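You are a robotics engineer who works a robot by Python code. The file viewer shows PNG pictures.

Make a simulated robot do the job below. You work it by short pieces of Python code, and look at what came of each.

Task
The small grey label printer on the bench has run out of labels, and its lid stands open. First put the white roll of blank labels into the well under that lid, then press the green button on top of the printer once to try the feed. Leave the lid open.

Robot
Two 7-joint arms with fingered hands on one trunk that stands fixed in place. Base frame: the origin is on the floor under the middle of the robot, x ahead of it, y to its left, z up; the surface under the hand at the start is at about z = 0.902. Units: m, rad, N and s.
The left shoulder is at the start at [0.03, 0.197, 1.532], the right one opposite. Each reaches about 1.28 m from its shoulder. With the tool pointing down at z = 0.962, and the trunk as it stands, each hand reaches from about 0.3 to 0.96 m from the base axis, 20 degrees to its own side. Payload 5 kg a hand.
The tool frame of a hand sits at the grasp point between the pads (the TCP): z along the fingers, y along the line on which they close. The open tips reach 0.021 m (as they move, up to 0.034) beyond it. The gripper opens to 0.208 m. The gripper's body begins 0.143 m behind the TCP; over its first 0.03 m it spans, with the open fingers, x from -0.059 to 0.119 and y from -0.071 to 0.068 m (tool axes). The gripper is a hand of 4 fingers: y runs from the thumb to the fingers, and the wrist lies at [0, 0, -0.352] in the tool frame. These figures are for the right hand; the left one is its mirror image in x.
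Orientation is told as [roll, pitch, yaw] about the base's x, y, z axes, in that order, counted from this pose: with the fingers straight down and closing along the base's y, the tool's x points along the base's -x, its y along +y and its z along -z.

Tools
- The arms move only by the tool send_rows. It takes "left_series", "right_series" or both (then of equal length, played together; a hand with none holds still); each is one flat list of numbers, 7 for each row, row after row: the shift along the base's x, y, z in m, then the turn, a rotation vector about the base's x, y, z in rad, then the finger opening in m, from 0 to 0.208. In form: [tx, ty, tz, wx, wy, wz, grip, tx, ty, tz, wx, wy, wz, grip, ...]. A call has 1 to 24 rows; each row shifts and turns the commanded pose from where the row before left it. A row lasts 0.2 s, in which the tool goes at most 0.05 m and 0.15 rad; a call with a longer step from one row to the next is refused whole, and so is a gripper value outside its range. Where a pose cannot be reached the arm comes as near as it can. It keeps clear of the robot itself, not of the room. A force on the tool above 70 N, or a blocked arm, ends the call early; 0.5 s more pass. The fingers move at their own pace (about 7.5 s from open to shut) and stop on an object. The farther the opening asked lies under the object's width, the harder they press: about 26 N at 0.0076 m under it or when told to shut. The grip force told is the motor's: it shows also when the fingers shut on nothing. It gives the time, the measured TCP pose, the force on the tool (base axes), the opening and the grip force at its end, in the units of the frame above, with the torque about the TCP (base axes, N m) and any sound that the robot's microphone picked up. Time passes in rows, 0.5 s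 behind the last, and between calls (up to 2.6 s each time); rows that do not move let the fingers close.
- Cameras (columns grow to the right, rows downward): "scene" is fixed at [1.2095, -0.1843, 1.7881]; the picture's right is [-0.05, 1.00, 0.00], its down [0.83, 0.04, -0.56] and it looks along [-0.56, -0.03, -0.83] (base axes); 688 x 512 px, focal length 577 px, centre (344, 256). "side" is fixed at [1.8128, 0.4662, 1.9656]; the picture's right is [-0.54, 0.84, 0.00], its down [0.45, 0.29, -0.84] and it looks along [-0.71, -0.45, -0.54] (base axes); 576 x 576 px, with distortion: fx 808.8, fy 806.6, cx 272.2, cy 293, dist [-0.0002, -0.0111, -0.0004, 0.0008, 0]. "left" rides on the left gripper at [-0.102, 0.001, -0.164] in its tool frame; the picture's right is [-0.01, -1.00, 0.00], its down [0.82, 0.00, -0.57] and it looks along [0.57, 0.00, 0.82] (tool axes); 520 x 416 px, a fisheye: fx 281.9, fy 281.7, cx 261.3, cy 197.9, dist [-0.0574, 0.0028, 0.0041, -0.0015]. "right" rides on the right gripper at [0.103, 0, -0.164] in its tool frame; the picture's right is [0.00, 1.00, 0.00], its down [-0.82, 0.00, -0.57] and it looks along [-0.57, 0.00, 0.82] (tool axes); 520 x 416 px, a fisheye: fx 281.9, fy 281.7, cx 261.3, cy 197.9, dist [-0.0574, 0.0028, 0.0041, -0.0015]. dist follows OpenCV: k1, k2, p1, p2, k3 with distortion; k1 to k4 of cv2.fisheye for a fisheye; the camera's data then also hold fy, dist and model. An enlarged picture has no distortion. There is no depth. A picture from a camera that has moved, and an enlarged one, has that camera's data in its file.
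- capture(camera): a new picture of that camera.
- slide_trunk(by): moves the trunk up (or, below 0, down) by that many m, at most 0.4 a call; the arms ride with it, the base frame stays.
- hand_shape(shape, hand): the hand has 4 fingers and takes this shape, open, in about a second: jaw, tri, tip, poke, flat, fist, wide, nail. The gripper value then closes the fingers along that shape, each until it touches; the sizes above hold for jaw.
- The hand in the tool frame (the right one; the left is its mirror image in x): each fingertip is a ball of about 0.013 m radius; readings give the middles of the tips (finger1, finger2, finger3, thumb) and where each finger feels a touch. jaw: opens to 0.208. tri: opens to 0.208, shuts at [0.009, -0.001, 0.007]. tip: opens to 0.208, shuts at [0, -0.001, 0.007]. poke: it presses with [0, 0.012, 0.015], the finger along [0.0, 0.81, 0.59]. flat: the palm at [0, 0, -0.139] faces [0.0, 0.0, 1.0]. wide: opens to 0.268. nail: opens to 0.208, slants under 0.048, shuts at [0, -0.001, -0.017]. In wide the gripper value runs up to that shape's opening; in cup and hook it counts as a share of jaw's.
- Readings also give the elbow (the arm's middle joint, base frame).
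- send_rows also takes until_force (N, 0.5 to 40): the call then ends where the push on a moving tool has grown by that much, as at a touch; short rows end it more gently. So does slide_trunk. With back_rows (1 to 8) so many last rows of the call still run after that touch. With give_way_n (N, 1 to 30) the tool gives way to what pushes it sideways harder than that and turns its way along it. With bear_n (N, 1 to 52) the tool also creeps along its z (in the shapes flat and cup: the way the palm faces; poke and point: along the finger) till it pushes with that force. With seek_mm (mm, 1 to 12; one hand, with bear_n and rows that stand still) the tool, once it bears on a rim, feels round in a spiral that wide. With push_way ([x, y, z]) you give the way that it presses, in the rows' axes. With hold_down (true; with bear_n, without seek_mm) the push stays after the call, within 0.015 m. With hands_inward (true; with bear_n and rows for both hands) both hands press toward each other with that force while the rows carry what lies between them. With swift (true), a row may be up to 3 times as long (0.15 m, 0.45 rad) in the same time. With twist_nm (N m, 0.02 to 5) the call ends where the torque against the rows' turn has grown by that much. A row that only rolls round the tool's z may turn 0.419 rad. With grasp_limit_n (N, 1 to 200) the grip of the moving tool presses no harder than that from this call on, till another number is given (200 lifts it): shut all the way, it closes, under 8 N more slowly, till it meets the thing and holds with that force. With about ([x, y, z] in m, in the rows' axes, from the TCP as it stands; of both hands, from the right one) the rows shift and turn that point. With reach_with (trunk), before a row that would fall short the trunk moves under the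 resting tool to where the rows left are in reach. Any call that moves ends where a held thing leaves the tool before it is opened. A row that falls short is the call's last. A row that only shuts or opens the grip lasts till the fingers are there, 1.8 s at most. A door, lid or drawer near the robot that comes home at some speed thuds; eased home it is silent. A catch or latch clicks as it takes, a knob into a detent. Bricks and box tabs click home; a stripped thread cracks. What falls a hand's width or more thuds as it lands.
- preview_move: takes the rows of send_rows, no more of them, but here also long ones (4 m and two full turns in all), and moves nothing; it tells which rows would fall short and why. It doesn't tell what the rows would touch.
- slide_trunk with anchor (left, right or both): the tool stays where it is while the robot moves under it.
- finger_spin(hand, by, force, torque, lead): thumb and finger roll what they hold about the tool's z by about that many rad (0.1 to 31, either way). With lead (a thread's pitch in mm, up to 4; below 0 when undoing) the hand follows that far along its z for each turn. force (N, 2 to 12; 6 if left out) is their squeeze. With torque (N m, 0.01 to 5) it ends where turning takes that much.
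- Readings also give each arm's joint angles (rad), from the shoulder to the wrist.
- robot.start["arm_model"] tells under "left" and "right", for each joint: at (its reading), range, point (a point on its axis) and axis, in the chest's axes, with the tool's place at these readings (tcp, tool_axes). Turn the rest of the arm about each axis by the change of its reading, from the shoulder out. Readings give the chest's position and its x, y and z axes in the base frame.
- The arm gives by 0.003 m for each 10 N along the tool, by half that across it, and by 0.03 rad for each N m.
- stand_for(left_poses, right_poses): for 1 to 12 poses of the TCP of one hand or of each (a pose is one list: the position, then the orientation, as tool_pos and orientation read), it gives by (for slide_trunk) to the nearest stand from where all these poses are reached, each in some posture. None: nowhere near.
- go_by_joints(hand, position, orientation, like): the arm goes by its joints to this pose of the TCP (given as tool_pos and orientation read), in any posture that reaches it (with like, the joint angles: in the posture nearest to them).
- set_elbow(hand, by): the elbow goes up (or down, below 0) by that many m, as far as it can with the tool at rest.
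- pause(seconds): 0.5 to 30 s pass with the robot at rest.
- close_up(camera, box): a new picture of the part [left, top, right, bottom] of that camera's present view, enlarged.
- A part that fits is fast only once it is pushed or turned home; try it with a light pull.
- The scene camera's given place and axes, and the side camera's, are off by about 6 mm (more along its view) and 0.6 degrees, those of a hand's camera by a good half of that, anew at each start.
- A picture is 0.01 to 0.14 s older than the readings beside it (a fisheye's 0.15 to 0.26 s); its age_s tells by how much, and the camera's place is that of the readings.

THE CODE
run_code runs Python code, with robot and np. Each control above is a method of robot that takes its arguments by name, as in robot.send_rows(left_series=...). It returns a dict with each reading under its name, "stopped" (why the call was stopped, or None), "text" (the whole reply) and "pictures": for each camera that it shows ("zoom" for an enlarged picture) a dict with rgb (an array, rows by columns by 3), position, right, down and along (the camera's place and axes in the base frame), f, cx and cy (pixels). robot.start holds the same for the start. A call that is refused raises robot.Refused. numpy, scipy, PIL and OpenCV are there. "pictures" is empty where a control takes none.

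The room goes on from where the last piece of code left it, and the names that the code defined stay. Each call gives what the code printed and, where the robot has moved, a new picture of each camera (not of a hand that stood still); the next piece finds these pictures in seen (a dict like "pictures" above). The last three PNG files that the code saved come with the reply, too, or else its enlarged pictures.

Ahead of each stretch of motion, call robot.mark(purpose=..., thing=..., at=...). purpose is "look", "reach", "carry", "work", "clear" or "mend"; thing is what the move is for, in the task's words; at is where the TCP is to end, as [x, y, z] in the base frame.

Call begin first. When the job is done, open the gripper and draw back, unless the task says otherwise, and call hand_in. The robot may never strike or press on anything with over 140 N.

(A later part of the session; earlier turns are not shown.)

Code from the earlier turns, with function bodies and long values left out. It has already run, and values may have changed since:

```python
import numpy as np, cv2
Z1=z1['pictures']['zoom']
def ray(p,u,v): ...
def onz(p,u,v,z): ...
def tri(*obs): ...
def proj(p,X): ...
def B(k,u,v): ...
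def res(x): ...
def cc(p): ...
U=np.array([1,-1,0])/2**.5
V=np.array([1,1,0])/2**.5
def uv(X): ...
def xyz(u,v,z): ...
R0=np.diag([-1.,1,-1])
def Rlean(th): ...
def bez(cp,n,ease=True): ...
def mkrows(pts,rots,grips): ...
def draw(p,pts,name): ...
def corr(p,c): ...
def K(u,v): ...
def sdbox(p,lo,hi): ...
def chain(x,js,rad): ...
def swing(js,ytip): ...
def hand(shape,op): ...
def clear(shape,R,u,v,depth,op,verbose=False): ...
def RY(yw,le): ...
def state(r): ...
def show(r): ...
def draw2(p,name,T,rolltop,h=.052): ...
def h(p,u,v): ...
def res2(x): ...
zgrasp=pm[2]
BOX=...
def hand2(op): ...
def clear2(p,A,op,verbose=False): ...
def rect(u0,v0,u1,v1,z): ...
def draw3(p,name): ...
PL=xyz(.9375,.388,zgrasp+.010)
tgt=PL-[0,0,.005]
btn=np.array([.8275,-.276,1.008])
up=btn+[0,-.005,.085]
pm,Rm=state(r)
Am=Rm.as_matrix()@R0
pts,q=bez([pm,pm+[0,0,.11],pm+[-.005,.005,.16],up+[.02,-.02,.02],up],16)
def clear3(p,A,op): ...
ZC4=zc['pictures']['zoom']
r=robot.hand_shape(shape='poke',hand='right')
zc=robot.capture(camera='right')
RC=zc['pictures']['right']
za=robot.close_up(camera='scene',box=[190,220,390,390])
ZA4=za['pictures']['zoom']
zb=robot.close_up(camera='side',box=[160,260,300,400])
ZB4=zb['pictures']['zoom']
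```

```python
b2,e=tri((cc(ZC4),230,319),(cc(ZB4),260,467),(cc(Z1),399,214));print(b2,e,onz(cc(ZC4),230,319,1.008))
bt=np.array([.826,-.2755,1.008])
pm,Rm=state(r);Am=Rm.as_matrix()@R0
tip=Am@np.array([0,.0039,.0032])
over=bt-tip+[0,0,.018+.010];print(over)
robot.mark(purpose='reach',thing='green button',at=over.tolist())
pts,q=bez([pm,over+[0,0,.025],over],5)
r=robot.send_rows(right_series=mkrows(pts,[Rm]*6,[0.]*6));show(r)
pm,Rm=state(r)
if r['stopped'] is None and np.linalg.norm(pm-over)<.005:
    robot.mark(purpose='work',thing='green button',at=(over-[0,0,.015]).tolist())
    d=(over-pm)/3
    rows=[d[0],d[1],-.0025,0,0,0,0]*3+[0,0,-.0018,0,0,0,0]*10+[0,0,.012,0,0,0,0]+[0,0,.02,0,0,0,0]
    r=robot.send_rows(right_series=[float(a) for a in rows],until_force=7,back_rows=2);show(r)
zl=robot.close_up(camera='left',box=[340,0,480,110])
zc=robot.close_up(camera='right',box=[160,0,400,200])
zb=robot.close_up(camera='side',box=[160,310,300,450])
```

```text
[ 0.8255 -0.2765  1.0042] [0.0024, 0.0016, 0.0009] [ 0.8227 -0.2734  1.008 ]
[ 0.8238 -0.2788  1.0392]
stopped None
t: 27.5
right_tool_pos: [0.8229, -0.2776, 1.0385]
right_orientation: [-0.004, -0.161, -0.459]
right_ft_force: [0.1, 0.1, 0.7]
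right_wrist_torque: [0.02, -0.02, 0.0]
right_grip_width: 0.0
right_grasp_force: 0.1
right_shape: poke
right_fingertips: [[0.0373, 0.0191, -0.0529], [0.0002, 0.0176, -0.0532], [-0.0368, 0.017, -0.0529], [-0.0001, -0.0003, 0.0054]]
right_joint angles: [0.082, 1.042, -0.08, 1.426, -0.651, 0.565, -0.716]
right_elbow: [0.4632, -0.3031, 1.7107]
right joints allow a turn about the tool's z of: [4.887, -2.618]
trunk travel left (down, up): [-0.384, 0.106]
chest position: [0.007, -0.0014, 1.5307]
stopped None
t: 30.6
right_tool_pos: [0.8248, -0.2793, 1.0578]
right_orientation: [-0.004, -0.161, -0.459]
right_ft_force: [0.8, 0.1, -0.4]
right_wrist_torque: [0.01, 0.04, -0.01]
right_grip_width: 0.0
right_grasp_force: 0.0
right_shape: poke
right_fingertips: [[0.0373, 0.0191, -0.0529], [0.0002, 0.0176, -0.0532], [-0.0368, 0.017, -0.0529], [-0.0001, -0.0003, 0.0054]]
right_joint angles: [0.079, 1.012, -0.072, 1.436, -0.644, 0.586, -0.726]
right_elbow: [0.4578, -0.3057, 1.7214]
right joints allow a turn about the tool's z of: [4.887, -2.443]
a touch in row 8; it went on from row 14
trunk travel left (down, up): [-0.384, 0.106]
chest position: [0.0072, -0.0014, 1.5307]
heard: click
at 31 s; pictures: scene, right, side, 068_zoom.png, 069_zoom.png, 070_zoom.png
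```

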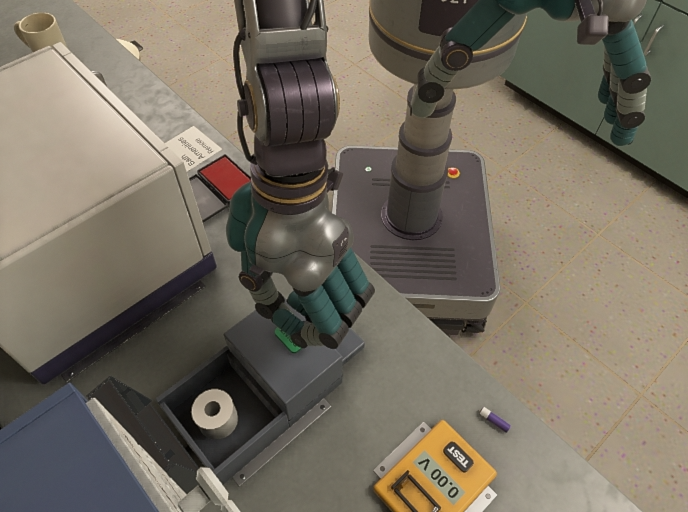

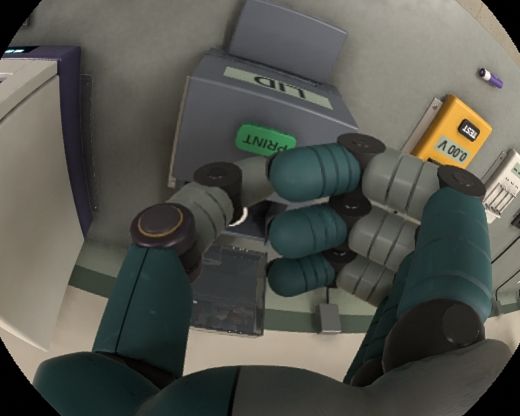

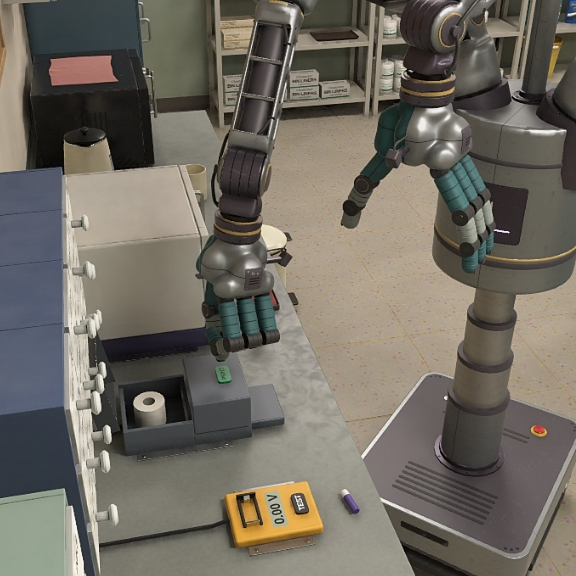

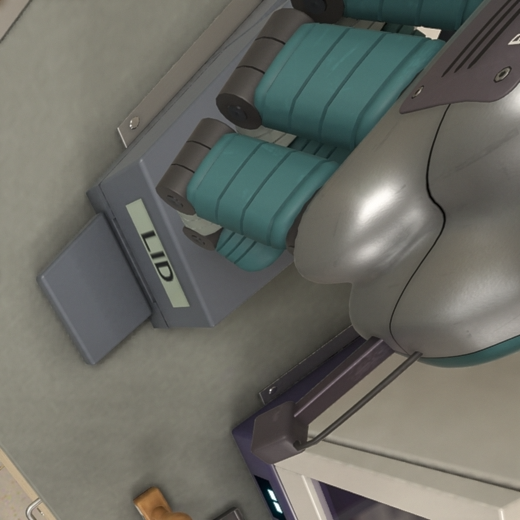

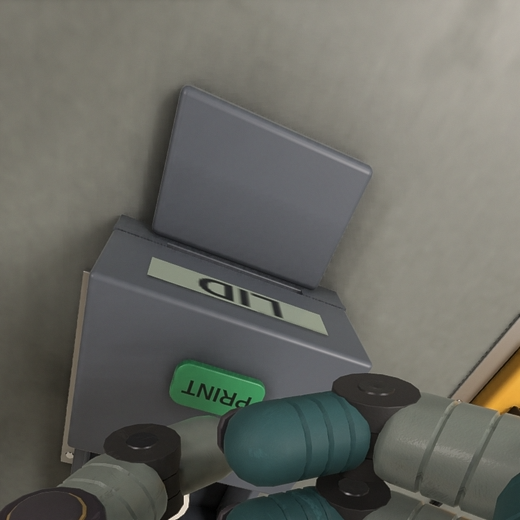

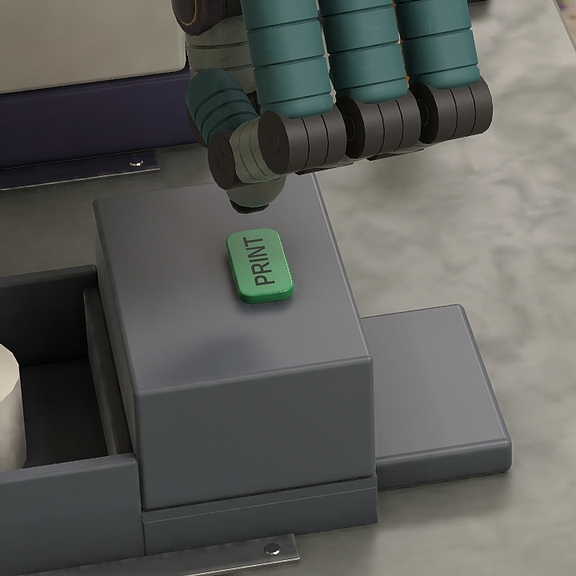

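```python
pm,Rm=state(r)
home=np.array([.765,-.28,1.2])
robot.mark(purpose='clear',thing='green button',at=home.tolist())
pts,q=bez([pm,pm+[0,0,.07],home],7)
r=robot.send_rows(right_series=mkrows(pts,[Rm]*8,[0.]*8));show(r)
if r['stopped'] is None:
    r=robot.hand_shape(shape='jaw',hand='right');show(r)
za=robot.close_up(camera='scene',box=[70,190,400,512])
zc=robot.close_up(camera='right',box=[170,30,390,260])
```

```text
stopped None
t: 32.5
right_tool_pos: [0.7654, -0.2796, 1.2008]
right_orientation: [-0.004, -0.161, -0.459]
right_ft_force: [-0.1, -0.6, 0.2]
right_wrist_torque: [0.03, 0.0, 0.0]
right_grip_width: 0.0
right_grasp_force: 0.1
right_shape: poke
right_fingertips: [[0.0373, 0.0191, -0.0529], [0.0002, 0.0176, -0.0532], [-0.0368, 0.017, -0.0529], [-0.0001, -0.0003, 0.0054]]
right_joint angles: [0.024, 0.717, -0.059, 1.674, -0.63, 0.663, -0.717]
right_elbow: [0.3755, -0.3204, 1.8385]
right joints allow a turn about the tool's z of: [4.887, -2.618]
trunk travel left (down, up): [-0.384, 0.106]
chest position: [0.0067, -0.0014, 1.5307]
stopped None
t: 33.4
right_tool_pos: [0.765, -0.2793, 1.201]
right_orientation: [-0.005, -0.161, -0.459]
right_ft_force: [-0.8, 0.3, -0.2]
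right_wrist_torque: [-0.01, 0.03, 0.03]
right_grip_width: 0.2018
right_grasp_force: 0.0
right_shape: jaw
right_fingertips: [[0.0366, 0.1091, 0.0104], [-0.0006, 0.1096, 0.01], [-0.0367, 0.1093, 0.0098], [0.0, -0.1138, 0.0081]]
right_joint angles: [0.023, 0.719, -0.059, 1.672, -0.628, 0.665, -0.717]
right_elbow: [0.3755, -0.3204, 1.8385]
trunk travel left (down, up): [-0.384, 0.106]
chest position: [0.0064, -0.0014, 1.5307]
at 34 s; pictures: scene, right, side, 074_zoom.png, 075_zoom.png
```

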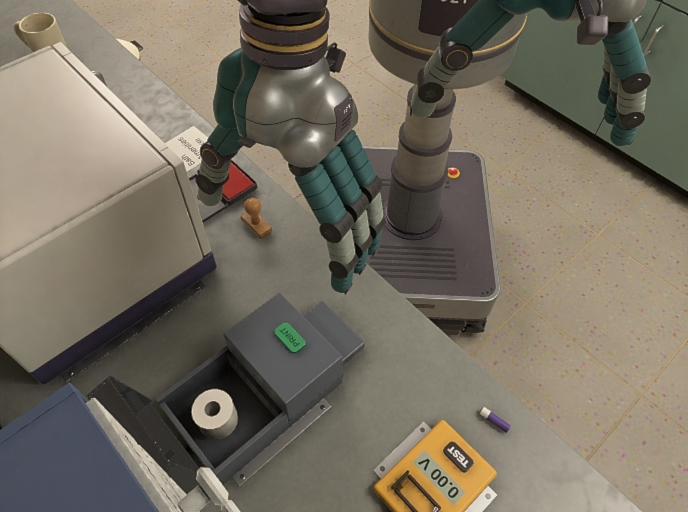

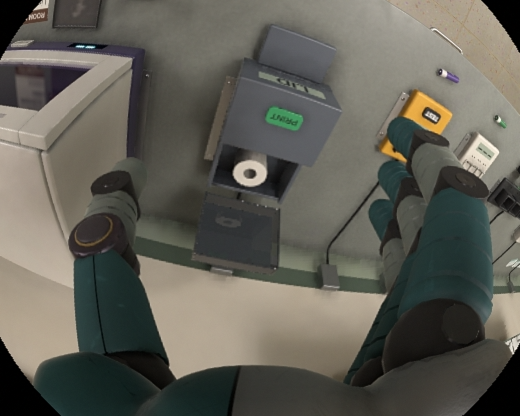

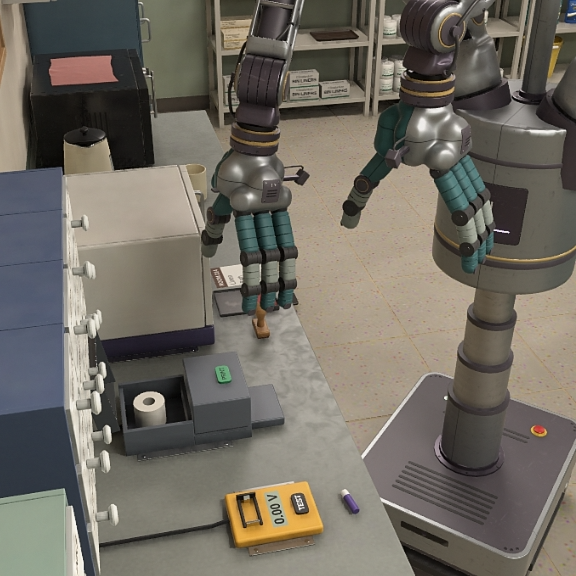

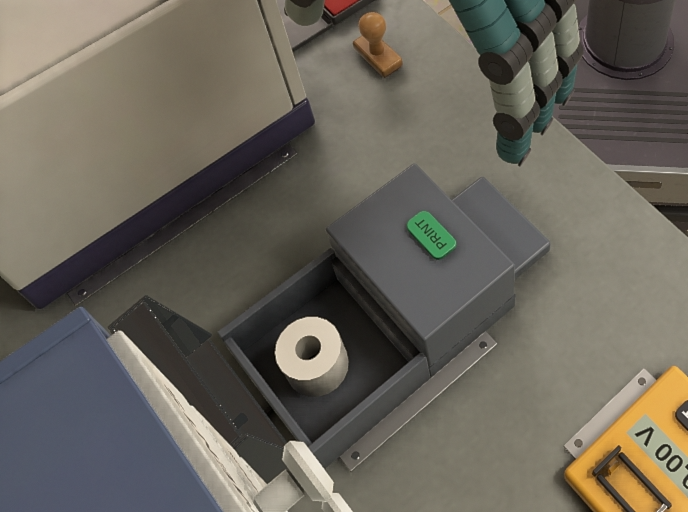

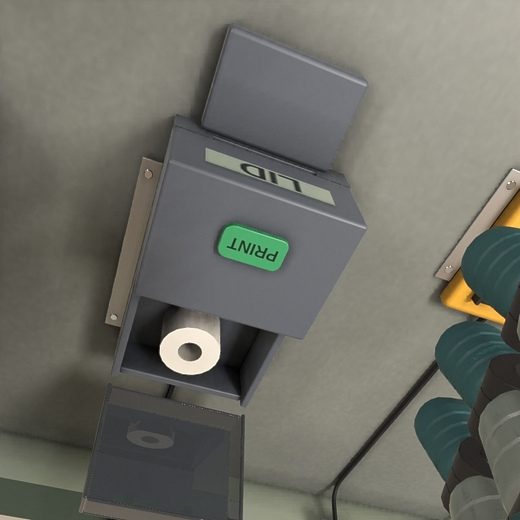

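Request:
hand_in()

```text
Handed in.
```

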